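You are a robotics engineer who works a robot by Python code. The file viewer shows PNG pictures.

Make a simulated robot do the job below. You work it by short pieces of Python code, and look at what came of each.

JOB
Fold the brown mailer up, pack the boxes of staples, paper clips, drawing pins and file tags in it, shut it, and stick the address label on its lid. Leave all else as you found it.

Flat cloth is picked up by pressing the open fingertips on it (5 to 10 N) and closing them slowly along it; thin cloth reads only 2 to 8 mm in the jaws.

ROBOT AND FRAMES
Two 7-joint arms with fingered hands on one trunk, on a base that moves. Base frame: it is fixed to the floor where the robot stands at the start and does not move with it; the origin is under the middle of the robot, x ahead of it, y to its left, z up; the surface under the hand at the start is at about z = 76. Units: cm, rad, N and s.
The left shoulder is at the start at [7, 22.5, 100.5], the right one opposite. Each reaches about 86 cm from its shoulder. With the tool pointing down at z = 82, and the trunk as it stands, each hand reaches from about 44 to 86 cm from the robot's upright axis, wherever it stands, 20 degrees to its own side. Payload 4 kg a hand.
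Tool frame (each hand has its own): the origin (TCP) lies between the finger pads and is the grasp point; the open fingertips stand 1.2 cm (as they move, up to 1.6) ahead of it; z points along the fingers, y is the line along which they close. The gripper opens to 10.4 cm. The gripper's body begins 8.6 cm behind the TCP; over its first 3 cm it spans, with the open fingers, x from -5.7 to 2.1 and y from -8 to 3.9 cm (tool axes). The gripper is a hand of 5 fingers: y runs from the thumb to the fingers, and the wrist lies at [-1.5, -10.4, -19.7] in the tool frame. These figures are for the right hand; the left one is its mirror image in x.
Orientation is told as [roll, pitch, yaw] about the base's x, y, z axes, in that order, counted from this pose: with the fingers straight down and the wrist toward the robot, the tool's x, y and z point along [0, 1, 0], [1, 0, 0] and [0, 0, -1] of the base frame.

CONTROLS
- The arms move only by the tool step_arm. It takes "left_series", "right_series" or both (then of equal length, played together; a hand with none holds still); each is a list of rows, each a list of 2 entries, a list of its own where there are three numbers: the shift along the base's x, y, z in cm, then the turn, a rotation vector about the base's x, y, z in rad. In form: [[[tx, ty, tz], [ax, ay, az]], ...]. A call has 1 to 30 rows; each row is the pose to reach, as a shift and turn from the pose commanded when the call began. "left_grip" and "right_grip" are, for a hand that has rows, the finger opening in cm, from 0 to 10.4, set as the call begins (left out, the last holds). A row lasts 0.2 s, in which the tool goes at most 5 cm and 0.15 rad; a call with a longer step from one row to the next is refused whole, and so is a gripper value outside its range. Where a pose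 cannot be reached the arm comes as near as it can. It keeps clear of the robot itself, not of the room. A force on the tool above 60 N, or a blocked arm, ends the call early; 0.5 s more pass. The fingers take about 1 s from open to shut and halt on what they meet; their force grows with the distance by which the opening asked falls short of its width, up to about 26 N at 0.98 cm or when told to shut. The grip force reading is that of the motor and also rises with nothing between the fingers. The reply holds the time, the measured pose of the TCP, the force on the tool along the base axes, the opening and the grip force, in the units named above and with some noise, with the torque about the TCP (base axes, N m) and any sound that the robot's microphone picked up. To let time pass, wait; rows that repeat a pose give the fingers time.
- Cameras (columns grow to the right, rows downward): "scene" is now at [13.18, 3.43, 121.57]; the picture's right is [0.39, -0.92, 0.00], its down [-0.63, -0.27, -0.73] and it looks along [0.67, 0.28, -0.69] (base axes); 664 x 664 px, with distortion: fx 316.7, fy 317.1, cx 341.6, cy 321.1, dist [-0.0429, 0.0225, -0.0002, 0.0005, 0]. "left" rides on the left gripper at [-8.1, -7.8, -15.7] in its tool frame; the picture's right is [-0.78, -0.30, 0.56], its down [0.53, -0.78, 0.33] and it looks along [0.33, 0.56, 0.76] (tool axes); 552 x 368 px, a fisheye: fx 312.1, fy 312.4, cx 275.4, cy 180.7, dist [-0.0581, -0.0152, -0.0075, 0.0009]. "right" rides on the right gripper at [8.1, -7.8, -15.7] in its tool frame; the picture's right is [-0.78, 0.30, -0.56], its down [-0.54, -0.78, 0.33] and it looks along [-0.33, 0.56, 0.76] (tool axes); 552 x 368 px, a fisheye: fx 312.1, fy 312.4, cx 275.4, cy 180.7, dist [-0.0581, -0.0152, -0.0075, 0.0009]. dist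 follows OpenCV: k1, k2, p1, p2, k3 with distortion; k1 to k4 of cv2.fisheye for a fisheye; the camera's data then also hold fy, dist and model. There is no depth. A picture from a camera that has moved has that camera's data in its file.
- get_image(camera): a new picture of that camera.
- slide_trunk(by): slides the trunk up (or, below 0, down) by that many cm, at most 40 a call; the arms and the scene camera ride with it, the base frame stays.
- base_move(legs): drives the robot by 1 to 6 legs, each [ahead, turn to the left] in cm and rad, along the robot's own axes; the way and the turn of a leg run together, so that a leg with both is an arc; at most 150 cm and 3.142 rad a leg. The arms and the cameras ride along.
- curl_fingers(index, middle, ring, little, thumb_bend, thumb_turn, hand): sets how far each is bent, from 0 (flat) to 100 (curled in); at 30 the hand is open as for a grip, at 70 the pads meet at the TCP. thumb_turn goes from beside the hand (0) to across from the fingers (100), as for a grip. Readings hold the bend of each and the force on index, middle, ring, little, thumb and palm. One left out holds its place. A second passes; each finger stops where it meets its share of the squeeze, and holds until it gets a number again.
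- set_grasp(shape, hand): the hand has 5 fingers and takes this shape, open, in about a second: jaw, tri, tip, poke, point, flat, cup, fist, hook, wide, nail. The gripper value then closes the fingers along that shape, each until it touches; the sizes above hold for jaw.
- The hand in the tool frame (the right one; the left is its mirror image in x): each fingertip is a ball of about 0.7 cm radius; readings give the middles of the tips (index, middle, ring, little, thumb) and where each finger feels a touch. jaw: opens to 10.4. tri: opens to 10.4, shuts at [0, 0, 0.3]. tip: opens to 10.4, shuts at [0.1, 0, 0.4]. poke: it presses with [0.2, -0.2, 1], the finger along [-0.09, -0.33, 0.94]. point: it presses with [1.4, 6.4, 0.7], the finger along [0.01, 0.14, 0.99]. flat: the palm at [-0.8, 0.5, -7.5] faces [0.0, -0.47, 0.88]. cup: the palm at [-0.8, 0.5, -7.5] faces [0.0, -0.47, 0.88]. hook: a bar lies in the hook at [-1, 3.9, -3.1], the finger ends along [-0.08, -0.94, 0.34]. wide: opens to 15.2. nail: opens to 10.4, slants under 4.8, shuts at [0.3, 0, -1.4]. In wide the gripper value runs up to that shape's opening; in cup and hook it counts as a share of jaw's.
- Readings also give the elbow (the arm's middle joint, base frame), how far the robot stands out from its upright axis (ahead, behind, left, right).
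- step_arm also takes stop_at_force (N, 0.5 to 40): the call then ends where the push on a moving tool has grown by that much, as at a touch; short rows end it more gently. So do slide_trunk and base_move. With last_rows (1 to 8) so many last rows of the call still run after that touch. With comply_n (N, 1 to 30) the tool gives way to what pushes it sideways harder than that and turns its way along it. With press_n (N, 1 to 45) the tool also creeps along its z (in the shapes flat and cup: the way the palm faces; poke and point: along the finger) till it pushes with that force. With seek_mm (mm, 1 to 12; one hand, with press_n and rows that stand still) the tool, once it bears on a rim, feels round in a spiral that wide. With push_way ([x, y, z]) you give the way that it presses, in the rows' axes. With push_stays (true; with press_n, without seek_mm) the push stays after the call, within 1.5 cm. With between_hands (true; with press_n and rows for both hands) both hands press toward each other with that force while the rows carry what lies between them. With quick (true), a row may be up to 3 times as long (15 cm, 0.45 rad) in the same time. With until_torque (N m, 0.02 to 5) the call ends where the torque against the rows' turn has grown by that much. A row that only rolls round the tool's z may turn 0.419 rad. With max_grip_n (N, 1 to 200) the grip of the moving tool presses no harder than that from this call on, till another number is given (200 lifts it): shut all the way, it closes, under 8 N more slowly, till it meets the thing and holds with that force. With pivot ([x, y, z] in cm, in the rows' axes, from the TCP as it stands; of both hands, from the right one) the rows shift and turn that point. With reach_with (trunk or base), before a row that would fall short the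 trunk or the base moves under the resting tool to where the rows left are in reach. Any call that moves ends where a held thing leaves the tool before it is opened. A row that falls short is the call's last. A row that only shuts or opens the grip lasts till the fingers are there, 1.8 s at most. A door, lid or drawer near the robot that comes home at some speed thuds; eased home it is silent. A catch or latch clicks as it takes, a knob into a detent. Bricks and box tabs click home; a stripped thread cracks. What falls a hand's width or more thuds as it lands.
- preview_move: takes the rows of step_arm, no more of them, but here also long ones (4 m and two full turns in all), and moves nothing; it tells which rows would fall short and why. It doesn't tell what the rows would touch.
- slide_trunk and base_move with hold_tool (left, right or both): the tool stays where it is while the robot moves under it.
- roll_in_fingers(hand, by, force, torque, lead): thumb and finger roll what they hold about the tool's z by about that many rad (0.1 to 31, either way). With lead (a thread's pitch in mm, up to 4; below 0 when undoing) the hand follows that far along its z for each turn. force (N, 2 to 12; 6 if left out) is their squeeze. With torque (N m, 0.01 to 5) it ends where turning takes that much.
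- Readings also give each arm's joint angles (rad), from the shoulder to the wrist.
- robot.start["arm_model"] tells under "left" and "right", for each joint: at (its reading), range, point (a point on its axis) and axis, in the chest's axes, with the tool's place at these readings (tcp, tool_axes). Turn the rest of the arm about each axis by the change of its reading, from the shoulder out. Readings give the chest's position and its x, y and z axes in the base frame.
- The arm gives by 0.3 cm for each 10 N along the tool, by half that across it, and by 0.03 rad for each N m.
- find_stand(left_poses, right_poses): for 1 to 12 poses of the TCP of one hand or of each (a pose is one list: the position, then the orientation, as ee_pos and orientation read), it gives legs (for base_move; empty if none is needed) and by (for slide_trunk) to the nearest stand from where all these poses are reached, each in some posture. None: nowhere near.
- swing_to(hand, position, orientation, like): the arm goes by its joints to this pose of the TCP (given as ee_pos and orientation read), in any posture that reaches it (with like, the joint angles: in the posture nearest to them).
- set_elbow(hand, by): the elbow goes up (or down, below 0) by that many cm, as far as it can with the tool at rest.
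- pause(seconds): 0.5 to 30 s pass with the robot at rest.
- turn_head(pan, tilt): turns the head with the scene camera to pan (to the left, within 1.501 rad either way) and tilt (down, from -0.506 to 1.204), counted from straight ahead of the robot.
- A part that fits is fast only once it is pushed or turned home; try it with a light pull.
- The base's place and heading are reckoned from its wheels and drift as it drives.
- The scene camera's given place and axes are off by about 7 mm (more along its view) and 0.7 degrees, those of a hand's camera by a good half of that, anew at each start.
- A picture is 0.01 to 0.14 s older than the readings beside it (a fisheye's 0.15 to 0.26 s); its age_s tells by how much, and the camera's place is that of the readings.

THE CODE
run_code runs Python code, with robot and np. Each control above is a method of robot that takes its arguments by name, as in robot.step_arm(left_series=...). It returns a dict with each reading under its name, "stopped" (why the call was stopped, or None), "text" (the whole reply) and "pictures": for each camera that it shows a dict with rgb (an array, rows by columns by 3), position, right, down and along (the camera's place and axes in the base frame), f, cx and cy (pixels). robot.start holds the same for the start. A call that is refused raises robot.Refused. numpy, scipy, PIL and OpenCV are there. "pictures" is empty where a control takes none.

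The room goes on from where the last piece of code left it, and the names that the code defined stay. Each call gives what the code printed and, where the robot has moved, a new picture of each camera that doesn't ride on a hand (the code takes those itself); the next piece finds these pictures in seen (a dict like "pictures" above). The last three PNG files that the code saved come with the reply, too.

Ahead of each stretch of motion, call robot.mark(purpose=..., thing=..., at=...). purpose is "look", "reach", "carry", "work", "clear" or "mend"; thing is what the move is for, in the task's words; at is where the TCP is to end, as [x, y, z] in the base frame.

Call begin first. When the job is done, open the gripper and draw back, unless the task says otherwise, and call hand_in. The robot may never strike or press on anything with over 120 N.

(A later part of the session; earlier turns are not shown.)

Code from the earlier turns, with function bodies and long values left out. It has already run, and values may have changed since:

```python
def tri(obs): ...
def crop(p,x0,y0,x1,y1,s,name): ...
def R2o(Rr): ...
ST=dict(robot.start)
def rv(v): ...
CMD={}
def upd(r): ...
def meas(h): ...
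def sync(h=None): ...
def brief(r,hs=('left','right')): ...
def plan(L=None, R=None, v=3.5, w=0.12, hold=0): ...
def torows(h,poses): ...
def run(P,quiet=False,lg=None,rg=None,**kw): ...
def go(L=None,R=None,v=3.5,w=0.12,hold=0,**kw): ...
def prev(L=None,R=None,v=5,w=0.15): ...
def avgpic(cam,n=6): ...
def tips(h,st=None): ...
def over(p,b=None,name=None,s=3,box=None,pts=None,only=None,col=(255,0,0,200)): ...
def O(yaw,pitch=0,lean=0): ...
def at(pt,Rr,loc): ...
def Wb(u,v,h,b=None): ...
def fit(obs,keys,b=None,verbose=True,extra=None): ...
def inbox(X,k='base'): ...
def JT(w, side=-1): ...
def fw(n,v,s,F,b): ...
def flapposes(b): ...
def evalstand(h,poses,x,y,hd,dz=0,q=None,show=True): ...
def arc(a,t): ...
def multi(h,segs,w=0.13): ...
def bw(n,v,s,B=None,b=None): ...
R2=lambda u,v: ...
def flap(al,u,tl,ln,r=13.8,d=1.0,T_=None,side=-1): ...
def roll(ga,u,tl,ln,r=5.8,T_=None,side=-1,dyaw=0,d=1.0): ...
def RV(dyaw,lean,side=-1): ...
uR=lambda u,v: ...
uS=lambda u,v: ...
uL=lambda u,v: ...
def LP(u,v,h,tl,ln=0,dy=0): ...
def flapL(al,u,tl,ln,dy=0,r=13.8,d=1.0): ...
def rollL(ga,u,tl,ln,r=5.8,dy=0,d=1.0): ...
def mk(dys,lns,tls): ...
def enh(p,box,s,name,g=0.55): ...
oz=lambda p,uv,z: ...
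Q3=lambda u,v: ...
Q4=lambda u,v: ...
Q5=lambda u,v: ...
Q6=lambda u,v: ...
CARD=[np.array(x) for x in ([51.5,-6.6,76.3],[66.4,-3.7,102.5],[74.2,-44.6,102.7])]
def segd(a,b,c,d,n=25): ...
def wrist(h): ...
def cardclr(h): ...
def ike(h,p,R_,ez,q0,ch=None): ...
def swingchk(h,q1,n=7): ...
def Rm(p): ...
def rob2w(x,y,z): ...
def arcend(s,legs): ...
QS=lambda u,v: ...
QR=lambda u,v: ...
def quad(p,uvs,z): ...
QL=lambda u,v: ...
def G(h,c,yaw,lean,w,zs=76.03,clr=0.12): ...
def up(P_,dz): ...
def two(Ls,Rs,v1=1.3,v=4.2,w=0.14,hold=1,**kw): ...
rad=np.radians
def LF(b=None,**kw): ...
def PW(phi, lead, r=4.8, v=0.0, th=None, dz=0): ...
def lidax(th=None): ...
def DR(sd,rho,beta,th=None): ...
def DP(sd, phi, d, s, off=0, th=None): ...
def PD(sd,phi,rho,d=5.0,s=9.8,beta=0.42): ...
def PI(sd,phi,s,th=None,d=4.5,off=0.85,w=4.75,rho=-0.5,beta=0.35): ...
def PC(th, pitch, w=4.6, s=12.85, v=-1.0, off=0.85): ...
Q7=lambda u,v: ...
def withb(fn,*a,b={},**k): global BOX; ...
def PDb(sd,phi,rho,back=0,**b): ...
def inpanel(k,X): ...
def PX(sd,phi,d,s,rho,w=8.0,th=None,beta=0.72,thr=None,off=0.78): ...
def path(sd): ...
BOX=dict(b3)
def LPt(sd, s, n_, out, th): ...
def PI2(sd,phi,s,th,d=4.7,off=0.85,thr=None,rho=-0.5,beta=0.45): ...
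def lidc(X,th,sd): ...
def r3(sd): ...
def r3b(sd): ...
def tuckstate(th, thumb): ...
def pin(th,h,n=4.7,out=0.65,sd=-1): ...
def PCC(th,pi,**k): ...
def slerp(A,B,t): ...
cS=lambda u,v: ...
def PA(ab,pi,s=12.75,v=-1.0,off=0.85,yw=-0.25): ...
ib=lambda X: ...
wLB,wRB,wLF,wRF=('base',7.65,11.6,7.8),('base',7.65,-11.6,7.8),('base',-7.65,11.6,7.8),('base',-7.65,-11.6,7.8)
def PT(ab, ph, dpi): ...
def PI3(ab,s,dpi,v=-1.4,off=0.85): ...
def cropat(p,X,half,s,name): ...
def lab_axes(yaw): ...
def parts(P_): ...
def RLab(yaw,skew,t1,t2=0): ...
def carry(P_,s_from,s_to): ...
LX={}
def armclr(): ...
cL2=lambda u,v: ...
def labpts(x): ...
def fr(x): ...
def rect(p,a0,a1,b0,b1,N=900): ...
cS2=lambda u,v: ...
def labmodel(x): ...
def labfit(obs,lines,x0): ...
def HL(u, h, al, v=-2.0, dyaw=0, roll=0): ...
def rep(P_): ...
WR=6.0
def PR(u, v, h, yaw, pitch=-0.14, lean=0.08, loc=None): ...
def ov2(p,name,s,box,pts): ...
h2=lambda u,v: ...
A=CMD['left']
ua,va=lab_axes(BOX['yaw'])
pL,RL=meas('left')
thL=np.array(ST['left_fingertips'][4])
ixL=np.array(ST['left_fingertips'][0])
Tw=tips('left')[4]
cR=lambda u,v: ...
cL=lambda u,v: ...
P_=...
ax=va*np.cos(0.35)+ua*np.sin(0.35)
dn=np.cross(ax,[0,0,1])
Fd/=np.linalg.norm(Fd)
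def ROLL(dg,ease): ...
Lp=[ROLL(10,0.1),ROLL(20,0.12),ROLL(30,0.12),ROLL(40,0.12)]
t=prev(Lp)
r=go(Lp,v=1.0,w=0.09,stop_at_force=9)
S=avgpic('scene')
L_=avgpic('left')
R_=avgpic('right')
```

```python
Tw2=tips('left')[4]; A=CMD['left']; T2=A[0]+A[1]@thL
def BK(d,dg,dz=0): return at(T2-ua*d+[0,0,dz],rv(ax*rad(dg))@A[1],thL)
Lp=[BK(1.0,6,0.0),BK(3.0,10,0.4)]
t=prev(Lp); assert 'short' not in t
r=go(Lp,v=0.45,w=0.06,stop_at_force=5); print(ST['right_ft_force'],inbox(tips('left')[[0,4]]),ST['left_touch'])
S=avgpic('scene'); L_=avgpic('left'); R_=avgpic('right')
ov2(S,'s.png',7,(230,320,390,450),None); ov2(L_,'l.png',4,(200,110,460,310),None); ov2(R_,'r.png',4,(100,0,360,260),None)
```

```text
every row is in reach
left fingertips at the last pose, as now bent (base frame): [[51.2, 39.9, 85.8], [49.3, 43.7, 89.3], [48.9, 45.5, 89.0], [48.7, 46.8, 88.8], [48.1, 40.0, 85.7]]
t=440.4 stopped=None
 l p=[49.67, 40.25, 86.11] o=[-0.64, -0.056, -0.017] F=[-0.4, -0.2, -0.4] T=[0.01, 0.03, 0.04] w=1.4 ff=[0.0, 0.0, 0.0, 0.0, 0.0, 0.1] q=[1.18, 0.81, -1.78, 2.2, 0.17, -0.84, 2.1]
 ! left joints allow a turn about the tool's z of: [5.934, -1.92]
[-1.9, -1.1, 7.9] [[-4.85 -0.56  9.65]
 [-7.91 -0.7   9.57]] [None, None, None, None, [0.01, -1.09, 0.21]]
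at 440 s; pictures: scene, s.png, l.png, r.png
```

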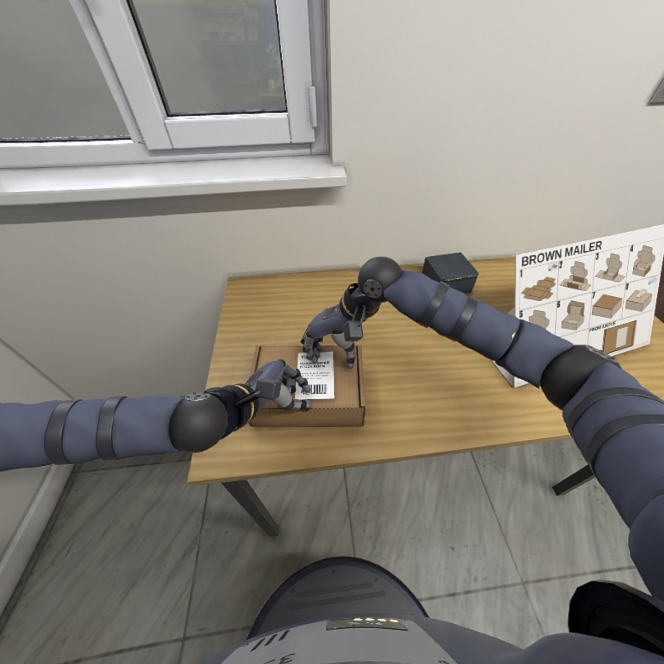

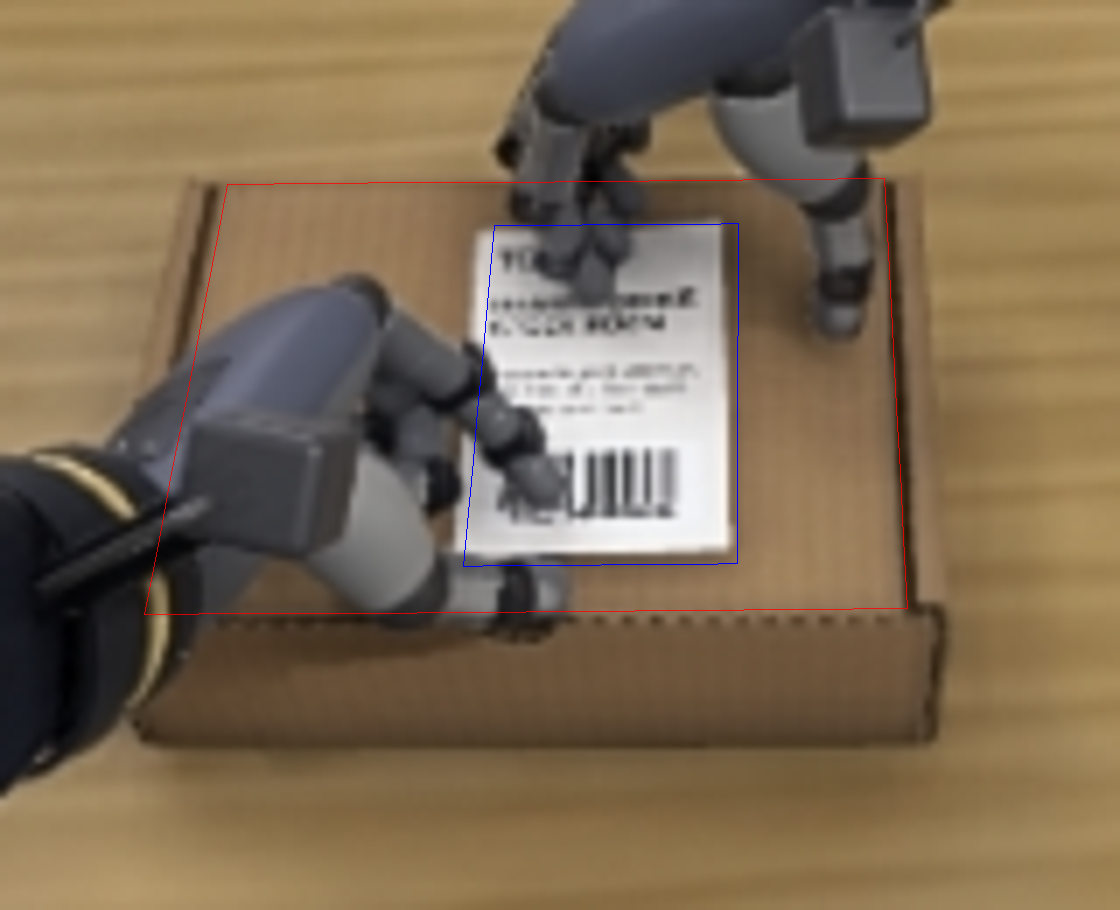

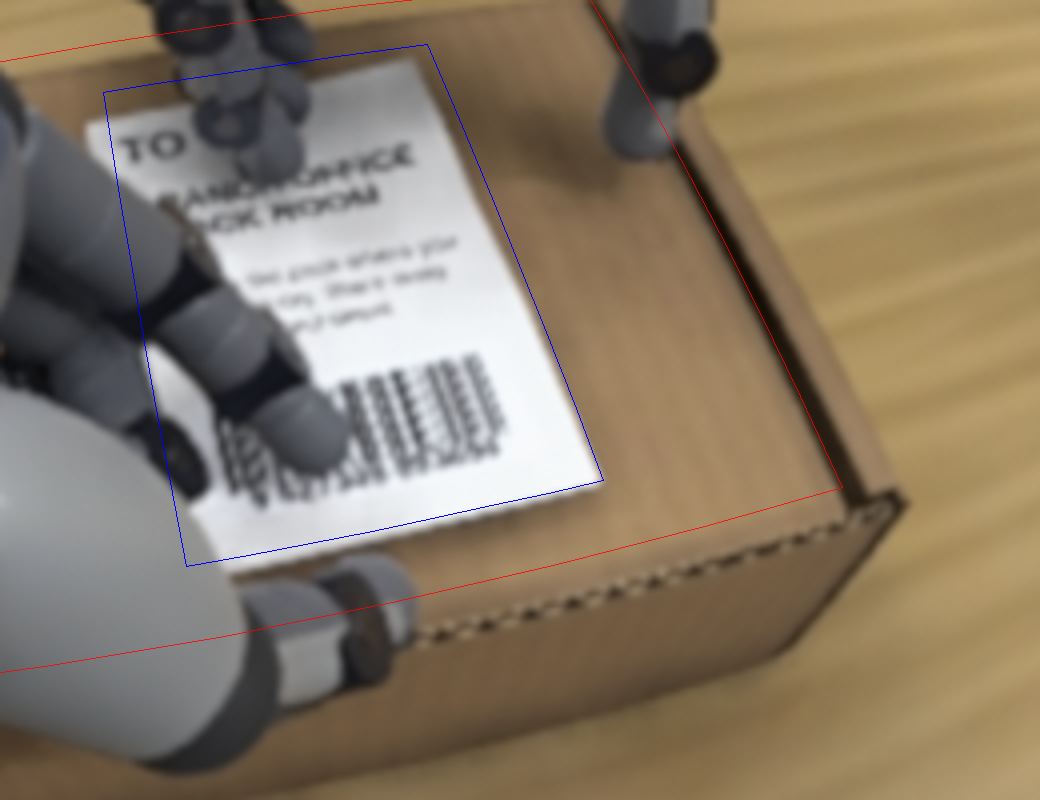

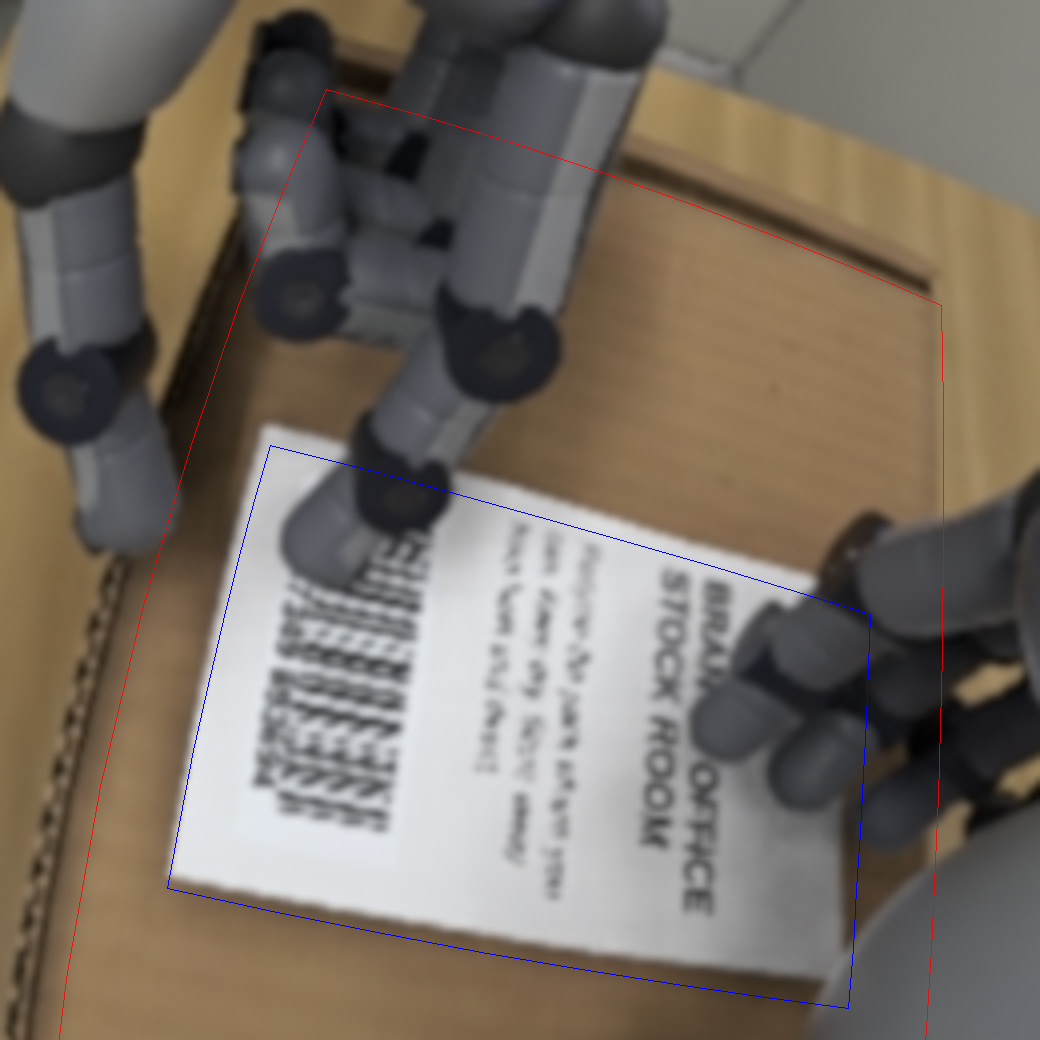

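```python
RHold=O(BOX['yaw']-0.05,0.03,-0.6); mid=(np.array(ST['left_fingertips'][0])+np.array(ST['left_fingertips'][4]))/2
HOLD=at(Wb(-2.5,8.2,7.55+0.7+0.15),RHold,mid); A=CMD['left']
print(inbox(np.array(ST['left_fingertips'])@RHold.T+HOLD[0]).round(1).tolist(),inbox(HOLD[0]+RHold@[3.5,3,-3]),inbox(HOLD[0]+RHold@[1,3,-3]),'cam',inbox(parts(HOLD)['cam']))
Lp=[(A[0]+va*3+ua*0.8+[0,0,1.0],A[1]),up(HOLD,1.0),HOLD]
t=prev(Lp); assert 'short' not in t
def STK(v,yaw,lean=0.05,u0=4.6,u1=-4.7,h=0):
    return [PR(u,v,h,yaw,lean=lean) for u in (u0,u1)]
for v_,yw in ((0.5,1.0),(-4.6,1.0)):
    for P_ in STK(v_,yw): print(inbox(JT(WR,-1)@P_[1].T+P_[0]).round(1).tolist(),round(np.linalg.norm(P_[0]+P_[1]@[8.1,-7.8,-15.7]-parts(HOLD)['cam']),1))
robot.mark(purpose='reach',thing='mailer lid',at=HOLD[0].round(1).tolist())
r=run(multi('left',[(Lp[:2],2.4),(Lp[2:],1.0)],w=0.12))
r=go([CMD['left']],hold=2,press_n=11,push_way=[0,0,-1],push_stays=True)
sync('right'); A=CMD['right']; um=inbox(tips('right')[1])[0]; print(um)
E=(A[0]+ua*(-4.7-um[0])+va*(-1.9-um[1])+[0,0,-0.27],A[1])
robot.mark(purpose='work',thing='address label',at=E[0].round(1).tolist())
r=go(R=[E],v=0.9,press_n=7,push_way=[0,0,-1]); print(inbox(tips('right')).round(1).tolist(),ST['left_ft_force'])
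S=avgpic('scene'); L_=avgpic('left'); R_=avgpic('right')
ov2(S,'s.png',7,(230,320,390,450),None); ov2(L_,'l.png',2,None,None); ov2(R_,'r.png',2,None,None)
```

```text
[[-1.0, 8.1, 8.5], [-2.7, 11.8, 12.2], [-2.9, 13.6, 11.9], [-3.1, 15.0, 11.8], [-4.0, 8.3, 8.5]] [[ 0.75 12.86  9.4 ]] [[ 0.61 10.8  10.81]] cam [[-10.66  11.02  26.1 ]]
every row is in reach
left fingertips at the last pose, as now bent (base frame): [[55.6, 48.2, 84.7], [54.3, 52.0, 88.4], [54.2, 53.9, 88.2], [54.2, 55.2, 88.1], [52.6, 48.7, 84.7]]
[[3.1, 1.4, 8.5], [4.6, 0.5, 8.5], [6.0, -0.2, 8.7], [7.5, -0.9, 10.2], [-0.3, -5.0, 9.5]] 14.0
[[-6.2, 1.4, 8.2], [-4.7, 0.5, 8.2], [-3.3, -0.2, 8.4], [-1.8, -0.9, 10.0], [-9.6, -5.0, 9.2]] 14.8
[[3.1, -3.6, 8.5], [4.6, -4.6, 8.5], [6.0, -5.3, 8.7], [7.5, -6.0, 10.2], [-0.3, -10.1, 9.5]] 19.0
[[-6.2, -3.6, 8.2], [-4.7, -4.6, 8.2], [-3.3, -5.3, 8.4], [-1.8, -6.0, 10.0], [-9.6, -10.1, 9.2]] 19.6
t=442.1 stopped=None
 l p=[54.3, 48.62, 85.01] o=[-0.602, -0.027, -0.142] F=[-1.5, 0.0, 0.8] T=[0.01, 0.03, -0.01] w=1.4 ff=[0.1, 0.1, 0.0, 0.1, 0.1, 0.0] q=[1.4, 0.97, -1.95, 2.0, 0.5, -0.4, 1.76]
 ! left joints allow a turn about the tool's z of: [6.283, -2.967]
t=443.2 stopped=None
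 l p=[54.27, 48.64, 84.88] o=[-0.606, -0.028, -0.147] F=[-1.2, 2.5, 12.0] T=[0.04, 0.12, -0.09] w=1.47 ff=[3.6, 0.1, 0.1, 0.0, 8.5, 0.0] q=[1.39, 0.97, -1.95, 2.0, 0.5, -0.39, 1.76]
 ! left joints allow a turn about the tool's z of: [6.283, -2.967]
[ 4.12 -2.09  8.54]
t=445.7 stopped=None
 r p=[48.96, 35.59, 85.26] o=[0.071, 0.132, 1.153] F=[2.7, -0.7, 7.5] T=[0.11, -0.19, -0.09] w=6.1 ff=[0.0, 6.2, 0.0, 0.0, 0.0, 0.1] q=[0.92, 0.56, -1.15, 1.92, 1.11, -1.26, 0.06]
 ! right joints allow a turn about the tool's z of: [2.618, -3.142]
[[-6.1, -1.4, 8.1], [-4.6, -2.1, 8.2], [-2.8, -2.6, 8.3], [-1.2, -2.8, 9.3], [-7.8, -8.7, 9.3]] [-1.6, -0.5, 11.0]
at 446 s; pictures: scene, s.png, l.png, r.png
```

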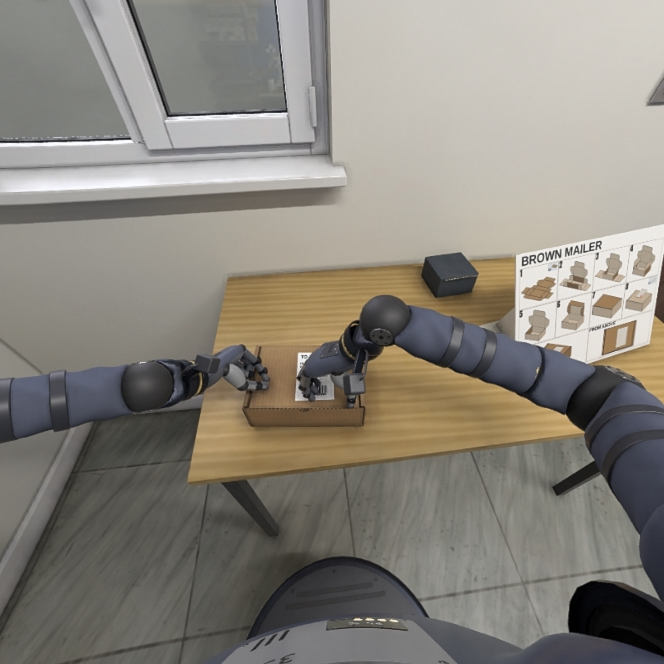

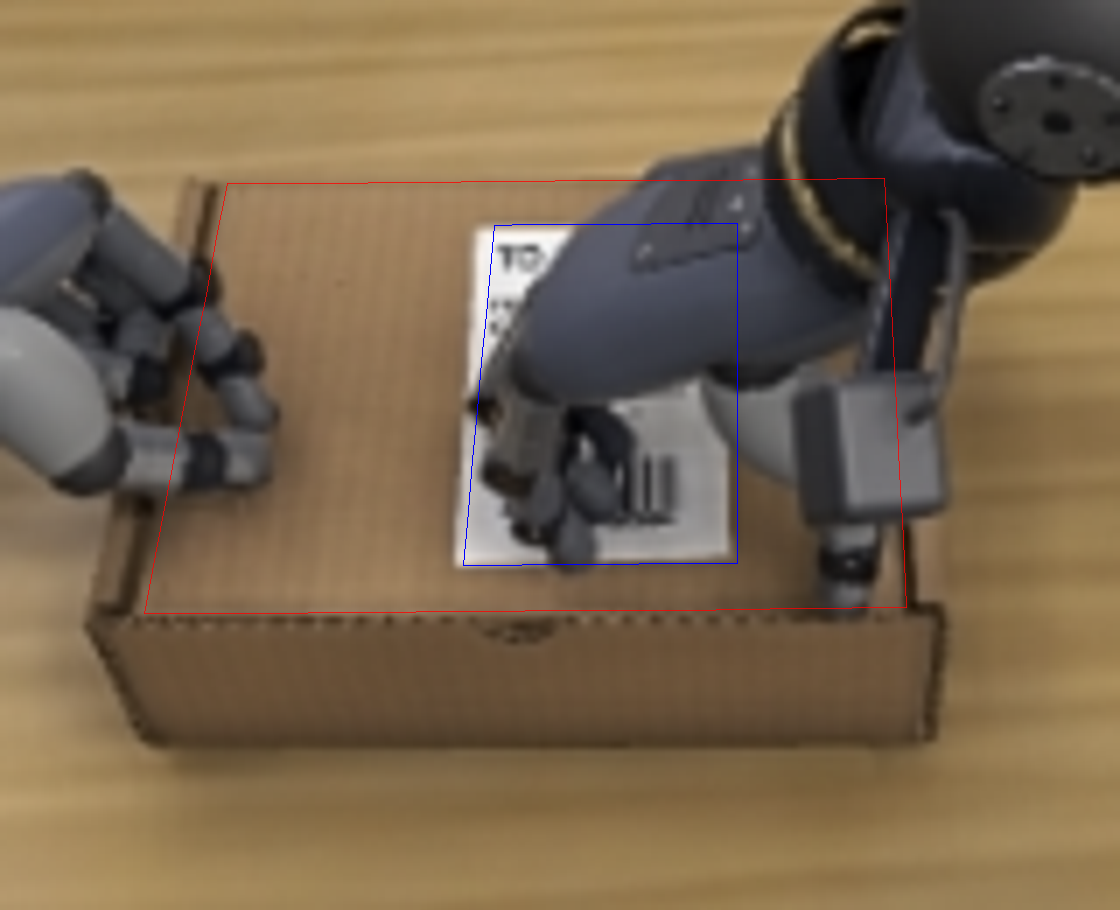

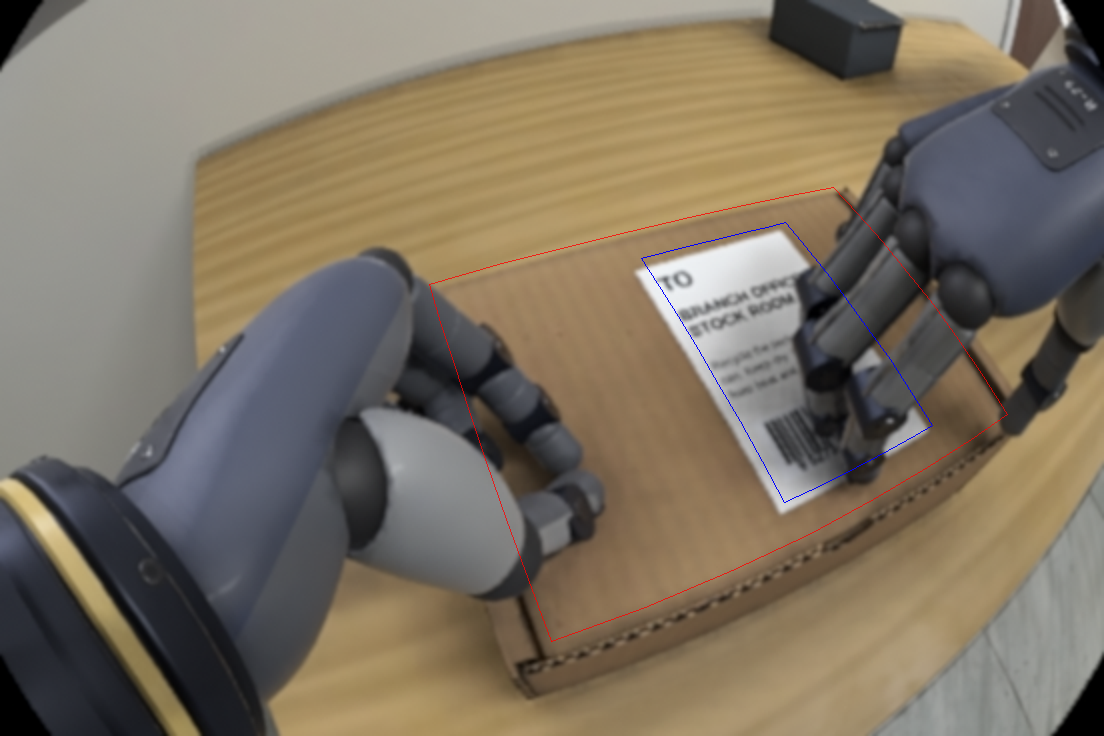

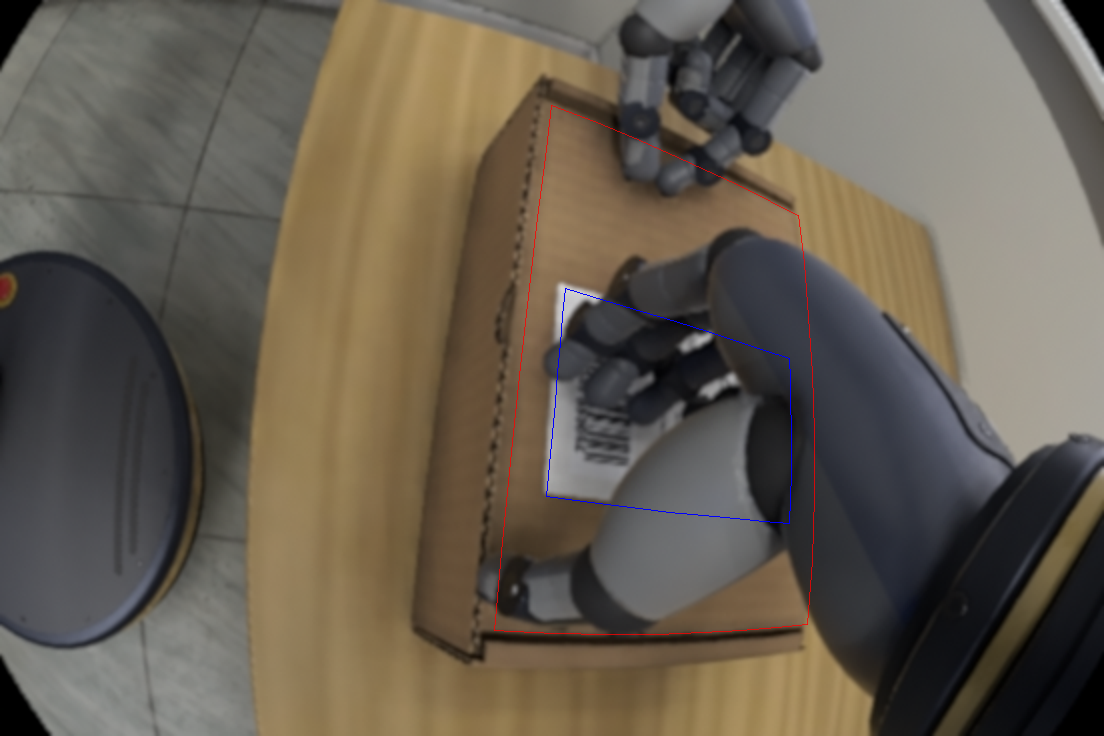

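```python
def stroke(v,yaw=1.0,lean=0.03,u0=5.0,u1=-5.1,N=8):
    sync('right'); A=CMD['right']; P0,P1=STK(v,yaw,lean,u0,u1,0.08)
    path=[up(A,1.3),up(P0,1.3),P0]
    t=robot.preview_move(right_series=torows('right',path+[P1]))['text']; assert 'short' not in t,t
    robot.mark(purpose='work',thing='address label',at=P1[0].round(1).tolist())
    run(multi('right',[(path[:1],1.4),(path[1:2],3.0),(path[2:],1.3)],w=0.13),quiet=True)
    P_=plan(None,[P1],1.0,0.1,hold=2); P_['right']=[P0]*3+P_['right']
    r=run(P_,press_n=N,push_way=[0,0,-1]); print(inbox(tips('right')).round(1).tolist(),ST['left_ft_force']); return r
r=stroke(0.6)
L_=avgpic('left'); ov2(L_,'l0.png',5,(300,90,500,280),None)
r=stroke(-4.6)
S=avgpic('scene'); L_=avgpic('left')
ov2(S,'s.png',7,(230,320,390,450),None); crop(L_,300,90,500,280,5,'l.png')
```

```text
t=450.7 stopped=None
 r p=[47.88, 39.09, 85.36] o=[0.034, 0.132, 0.904] F=[3.2, -0.9, 8.2] T=[0.18, -0.34, -0.06] w=6.15 ff=[0.0, 8.3, 0.1, 0.1, 0.0, 0.1] q=[0.89, 0.46, -1.18, 1.98, 0.84, -1.35, 0.44]
 ! right joints allow a turn about the tool's z of: [1.047, -3.316]
[[-6.6, 1.7, 8.2], [-5.1, 0.8, 8.2], [-3.7, -0.2, 8.6], [-2.2, -0.8, 9.6], [-10.1, -4.9, 9.4]] [-1.0, 0.1, 11.3]
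t=455.8 stopped=None
 r p=[47.41, 33.92, 85.43] o=[0.028, 0.142, 0.901] F=[2.7, -1.0, 8.8] T=[0.15, -0.31, -0.08] w=6.1 ff=[0.1, 8.5, 0.0, 0.0, 0.0, 0.0] q=[0.85, 0.6, -1.13, 2.07, 0.89, -1.34, 0.37]
 ! right joints allow a turn about the tool's z of: [1.047, -3.491]
[[-6.6, -3.5, 8.2], [-5.2, -4.6, 8.4], [-3.7, -5.4, 8.6], [-2.2, -6.0, 9.7], [-10.1, -10.1, 9.5]] [-2.0, 1.4, 10.8]
at 456 s; pictures: scene, l0.png, s.png, l.png
```

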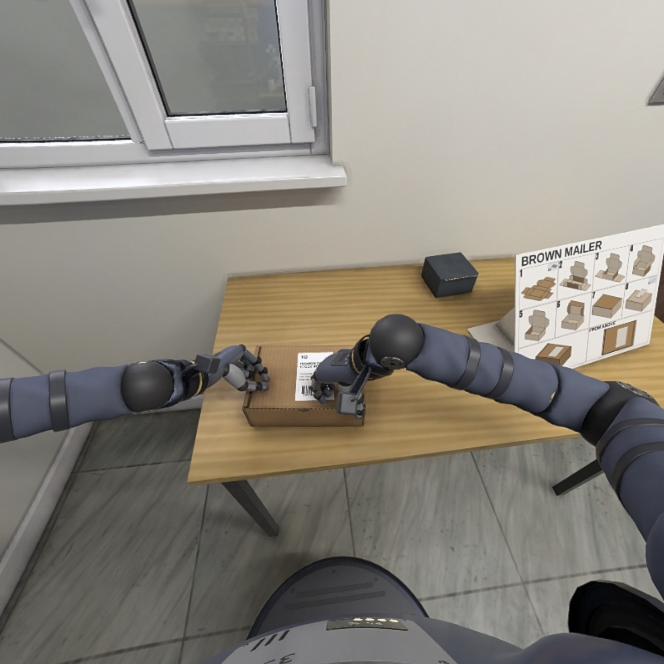

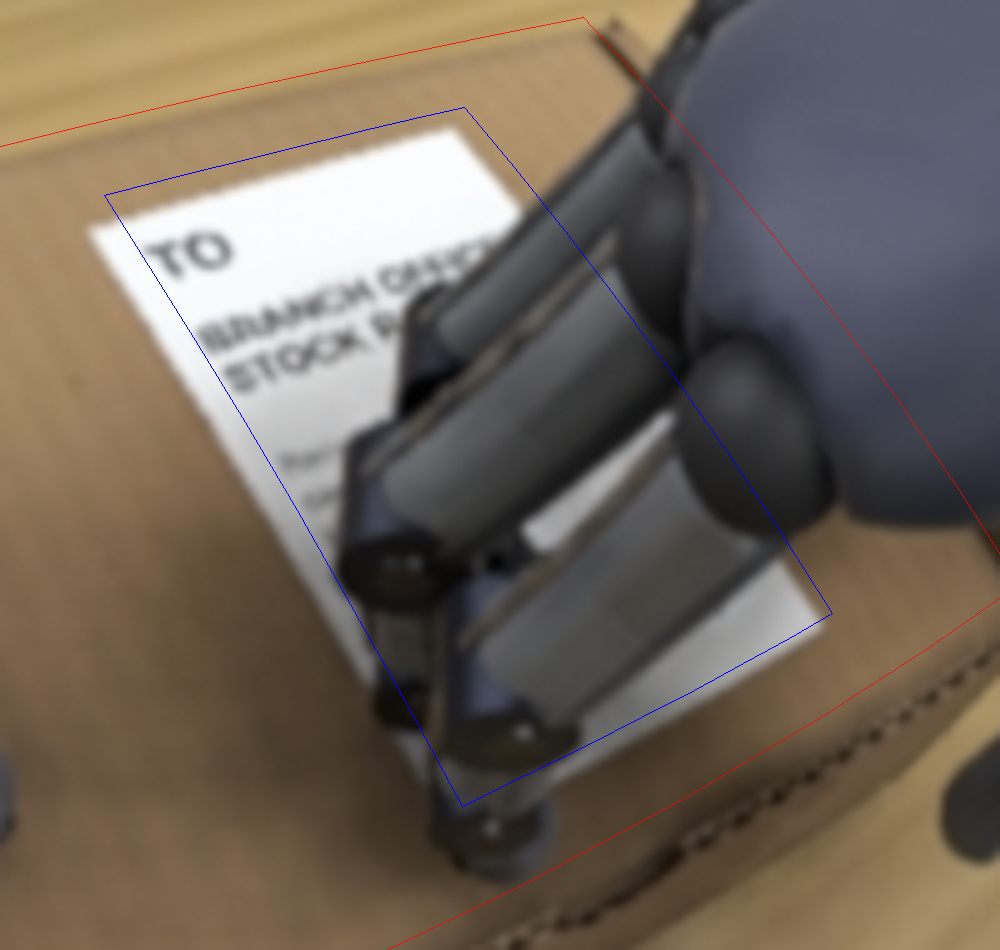

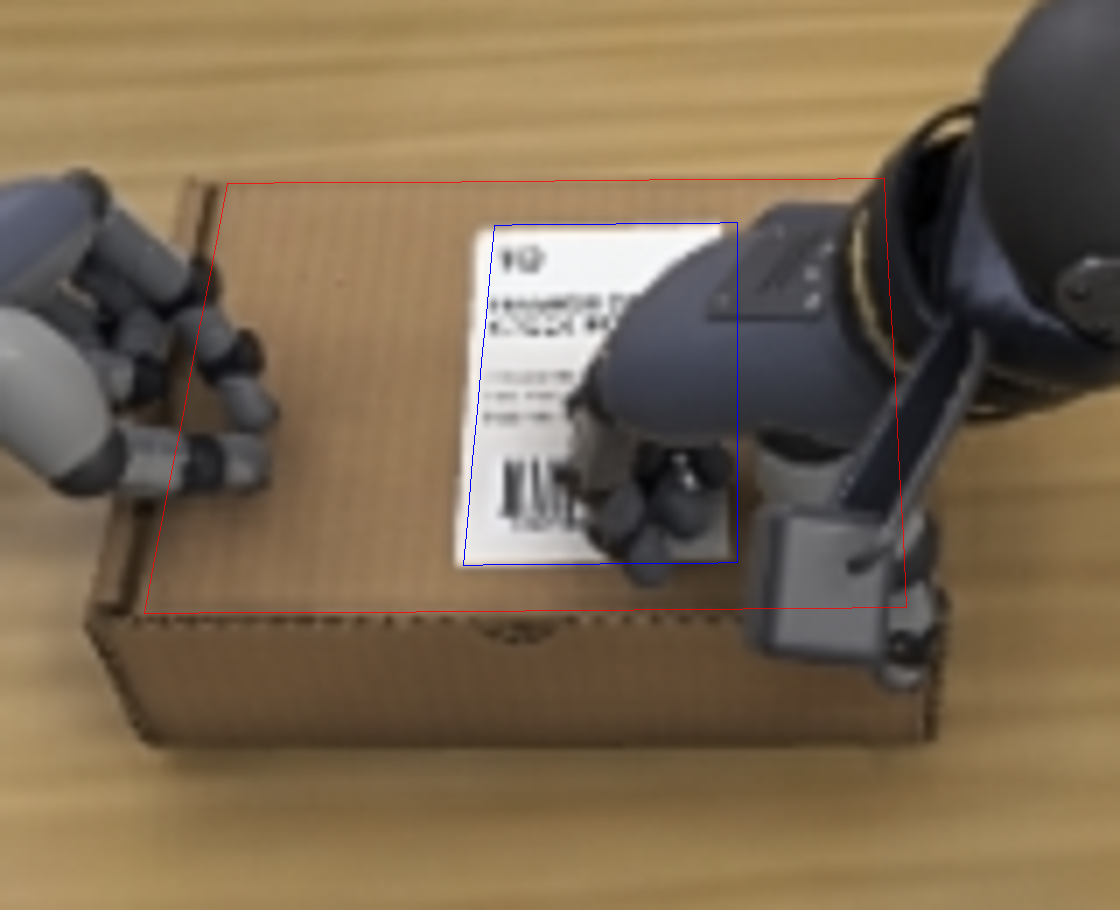

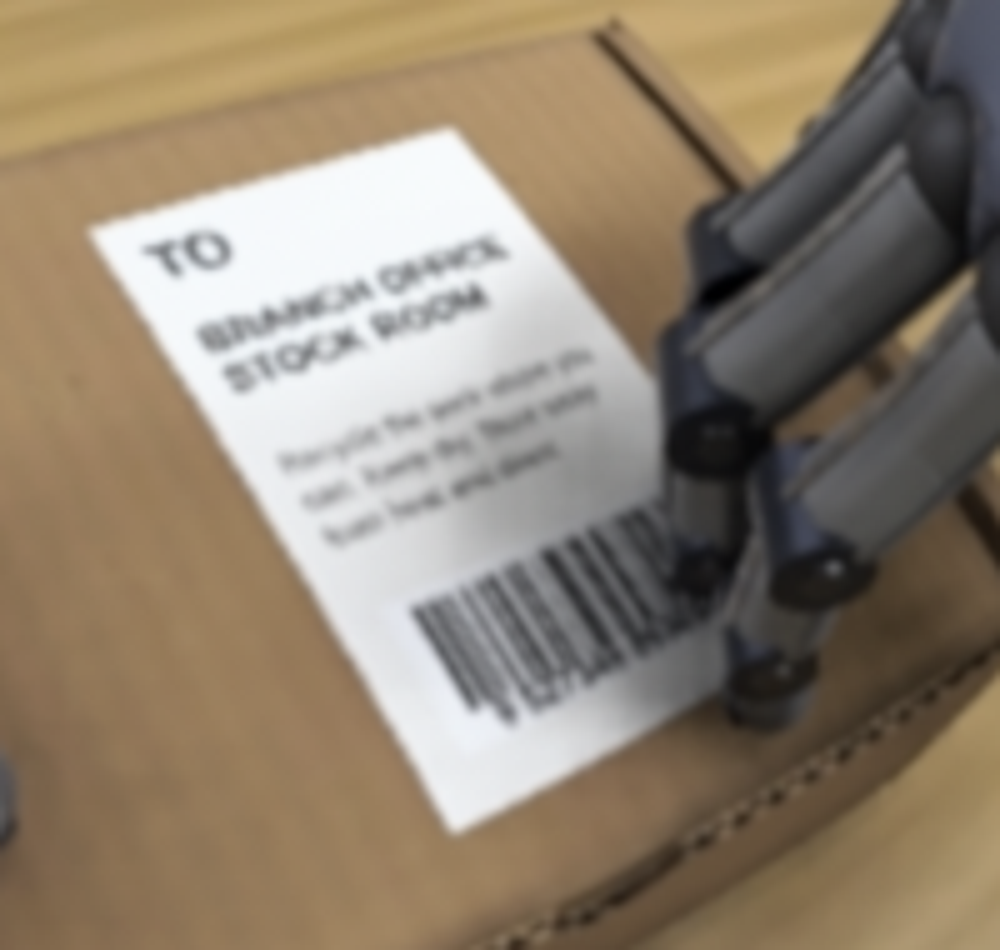

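```python
sync('left'); sync('right'); A=CMD['left']; B_=CMD['right']
LEND=(np.array([49,56,96.]),O(-0.35,0.25,-0.3)); REND=(np.array([44,22,95.]),O(0.9,0.25))
Lp=[up(A,2.0),LEND]; Rp=[up(B_,2.0),REND]
t=prev(Lp,Rp); assert 'short' not in t
robot.mark(purpose='clear',thing='mailer',at=REND[0].tolist())
r=go(Lp[:1],Rp[:1],v=1.2)
r=go(Lp[1:],Rp[1:],v=3.2,w=0.12,lg=9,rg=9,max_grip_n=200)
S=avgpic('scene'); L_=avgpic('left'); R_=avgpic('right')
crop(S,230,320,390,450,7,'s.png'); over(L_,name='l.png',s=2,only=[]); over(R_,name='r.png',s=2,only=[])
```

```text
every row is in reach
left fingertips at the last pose, as now bent (base frame): [[49.4, 55.5, 95.4], [48.1, 58.5, 99.5], [48.5, 60.4, 99.8], [48.7, 61.7, 100.0], [47.8, 56.0, 95.1]]
right fingertips at the last pose, as now bent (base frame): [[45.7, 25.3, 94.9], [46.9, 24.2, 95.0], [48.3, 23.1, 95.3], [49.4, 22.1, 96.5], [41.6, 19.2, 93.3]]
t=457.3 stopped=None
 l p=[54.23, 48.61, 86.01] o=[-0.602, -0.024, -0.144] F=[-0.2, -0.6, 0.3] T=[-0.01, -0.01, 0.01] w=1.33 ff=[0.0, 0.0, 0.0, 0.1, 0.0, 0.0] q=[1.43, 0.99, -1.96, 2.03, 0.55, -0.41, 1.73]
 r p=[47.32, 33.91, 86.95] o=[0.036, 0.157, 0.906] F=[0.7, 0.3, 0.7] T=[-0.02, -0.01, 0.01] w=6.16 ff=[0.1, 0.0, 0.0, 0.0, 0.0, 0.1] q=[0.88, 0.6, -1.11, 2.09, 0.93, -1.39, 0.38]
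 ! left joints allow a turn about the tool's z of: [6.283, -2.967]
 ! right joints allow a turn about the tool's z of: [2.269, -3.491]
t=459.0 stopped=None
 l p=[48.93, 55.97, 95.24] o=[-0.297, -0.247, -0.35] F=[0.4, 0.3, 0.4] T=[-0.03, -0.02, -0.03] w=8.87 ff=[0.0, 0.0, 0.0, 0.1, 0.0, 0.0] q=[1.84, 1.35, -2.16, 2.38, 0.69, -0.52, 1.22]
 r p=[43.83, 21.78, 94.37] o=[0.008, -0.238, 0.908] F=[-0.3, 0.1, 0.0] T=[-0.04, 0.01, -0.01] w=9.16 ff=[0.1, 0.0, 0.1, 0.0, 0.0, 0.0] q=[0.59, 1.34, -0.81, 2.44, 1.17, -0.71, 0.17]
 ! left joints allow a turn about the tool's z of: [0.175, -1.92]
 ! right joints allow a turn about the tool's z of: [0.175, -3.665]
at 459 s; pictures: scene, s.png, l.png, r.png
```

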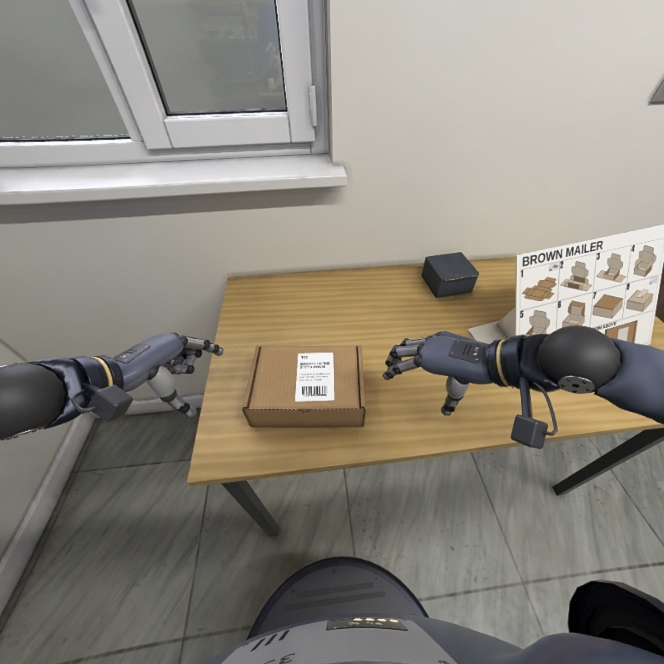

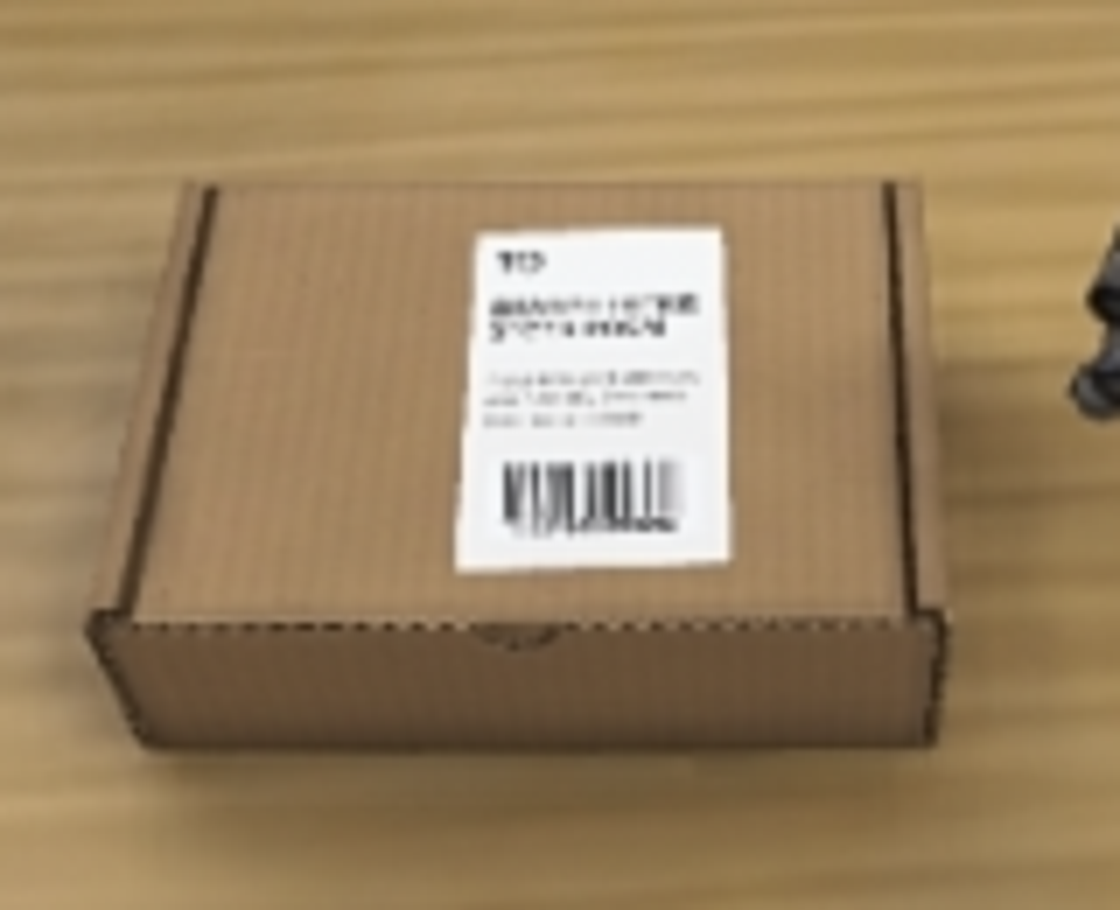

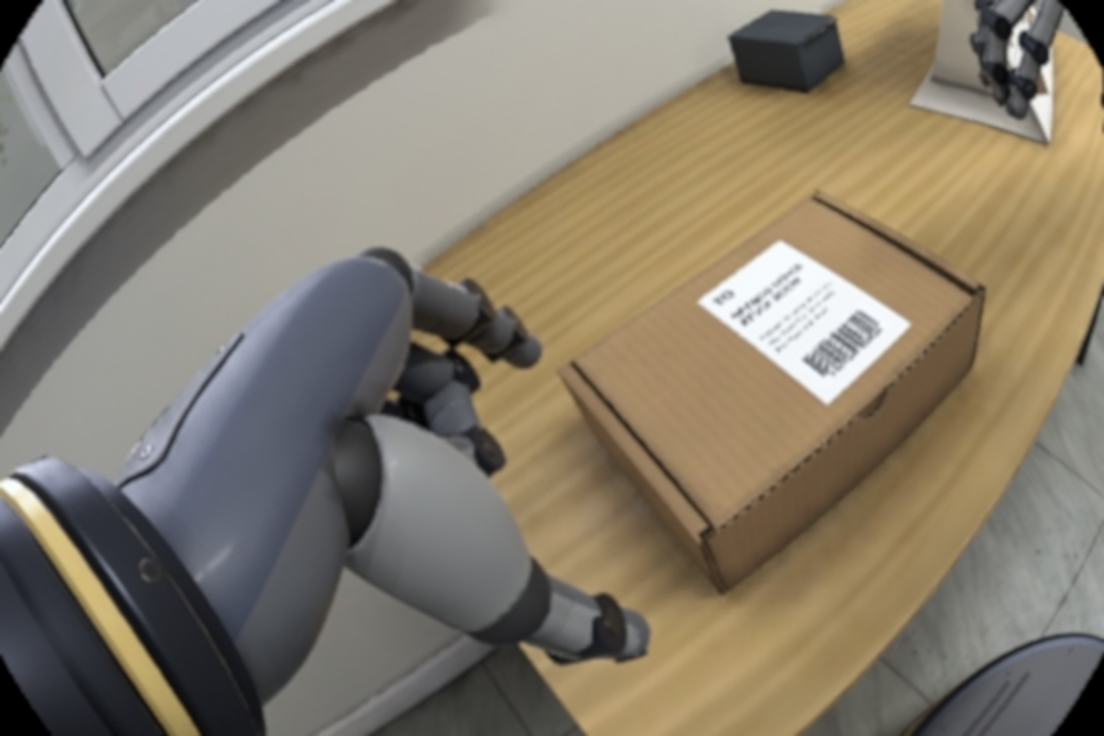

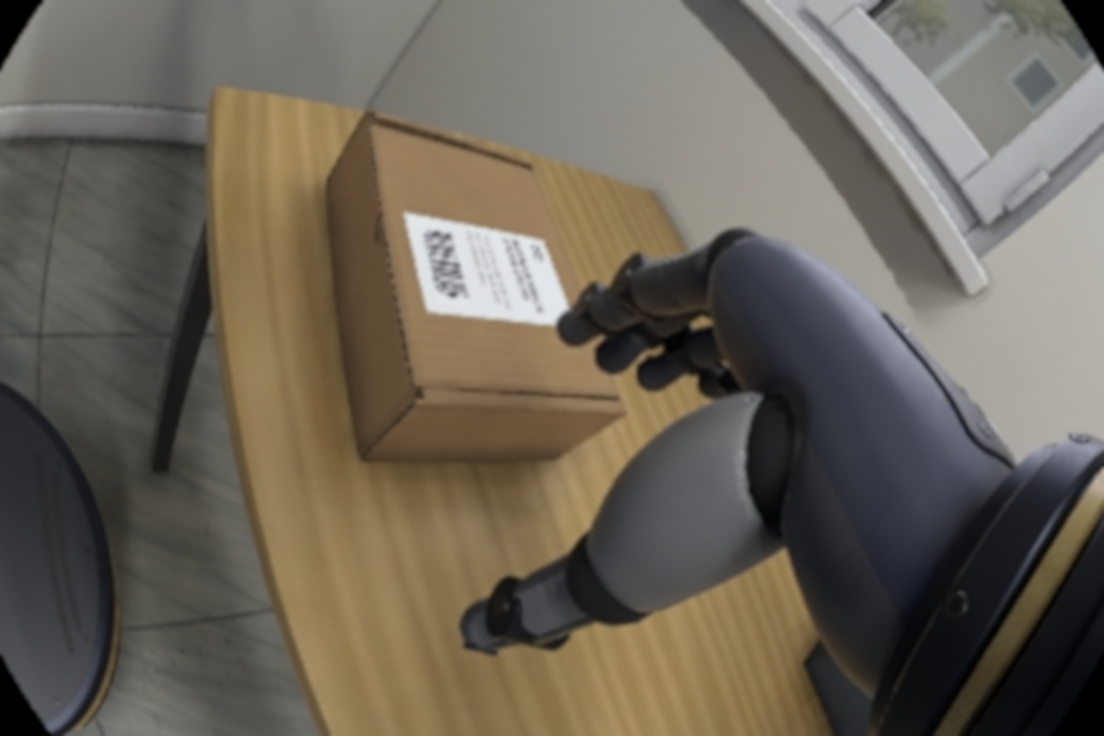

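```python
r=upd(robot.pause(seconds=2)); brief(r,[])
S=avgpic('scene'); L_=avgpic('left'); R_=avgpic('right')
obs=[(S,wLB,cS(184,180)),(S,wRB,cS(919,180)),(S,wLF,cS(90,613)),(S,wRF,cS(945,610)),(S,'fl',cS(143,745)),(S,'fr',cS(935,745)),(L_,wLB,h2(559,370)),(L_,wRB,h2(820,190)),(L_,wRF,h2(983,287)),(R_,wRB,h2(626,413)),(R_,wLF,h2(371,112)),(R_,wRF,h2(422,399))]
BOX.update(fit(obs,['x','y','yaw'],BOX))
Cn={'farL':[(S,cS(477,234)),(L_,h2(698,301)),(R_,h2(542,240))],'farR':[(S,cS(722,228)),(L_,h2(780,240))],'nearL':[(S,cS(455,572)),(L_,h2(828,405)),(R_,h2(404,212))],'nearR':[(S,cS(732,563)),(L_,h2(910,324)),(R_,h2(427,313))]}
Z={k:inbox(tri(o)[0])[0] for k,o in Cn.items()}; print(Z,np.mean(list(Z.values()),0))
over(S,name='s.png',s=2,only=[],pts=list(CARD)+[LX['pFLb'],LX['pFLt']]); crop(L_,335,105,475,215,8,'l.png'); crop(R_,185,90,315,180,8,'r.png')
```

```text
t=461.0 stopped=None
{'x': 55.985, 'y': 40.135, 'yaw': -0.102} res [0.8 0.1 0.9 1.1 2.  1.5 1.9 0.3 1.4 1.7 1.9 0.4]
{'farL': array([5.4 , 2.2 , 7.75]), 'farR': array([ 5.66, -5.36,  7.85]), 'nearL': array([-6.03,  1.85,  7.36]), 'nearR': array([-5.68, -5.79,  7.25])} [-0.1625 -1.775   7.5525]
at 461 s; pictures: scene, s.png, l.png, r.png
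```

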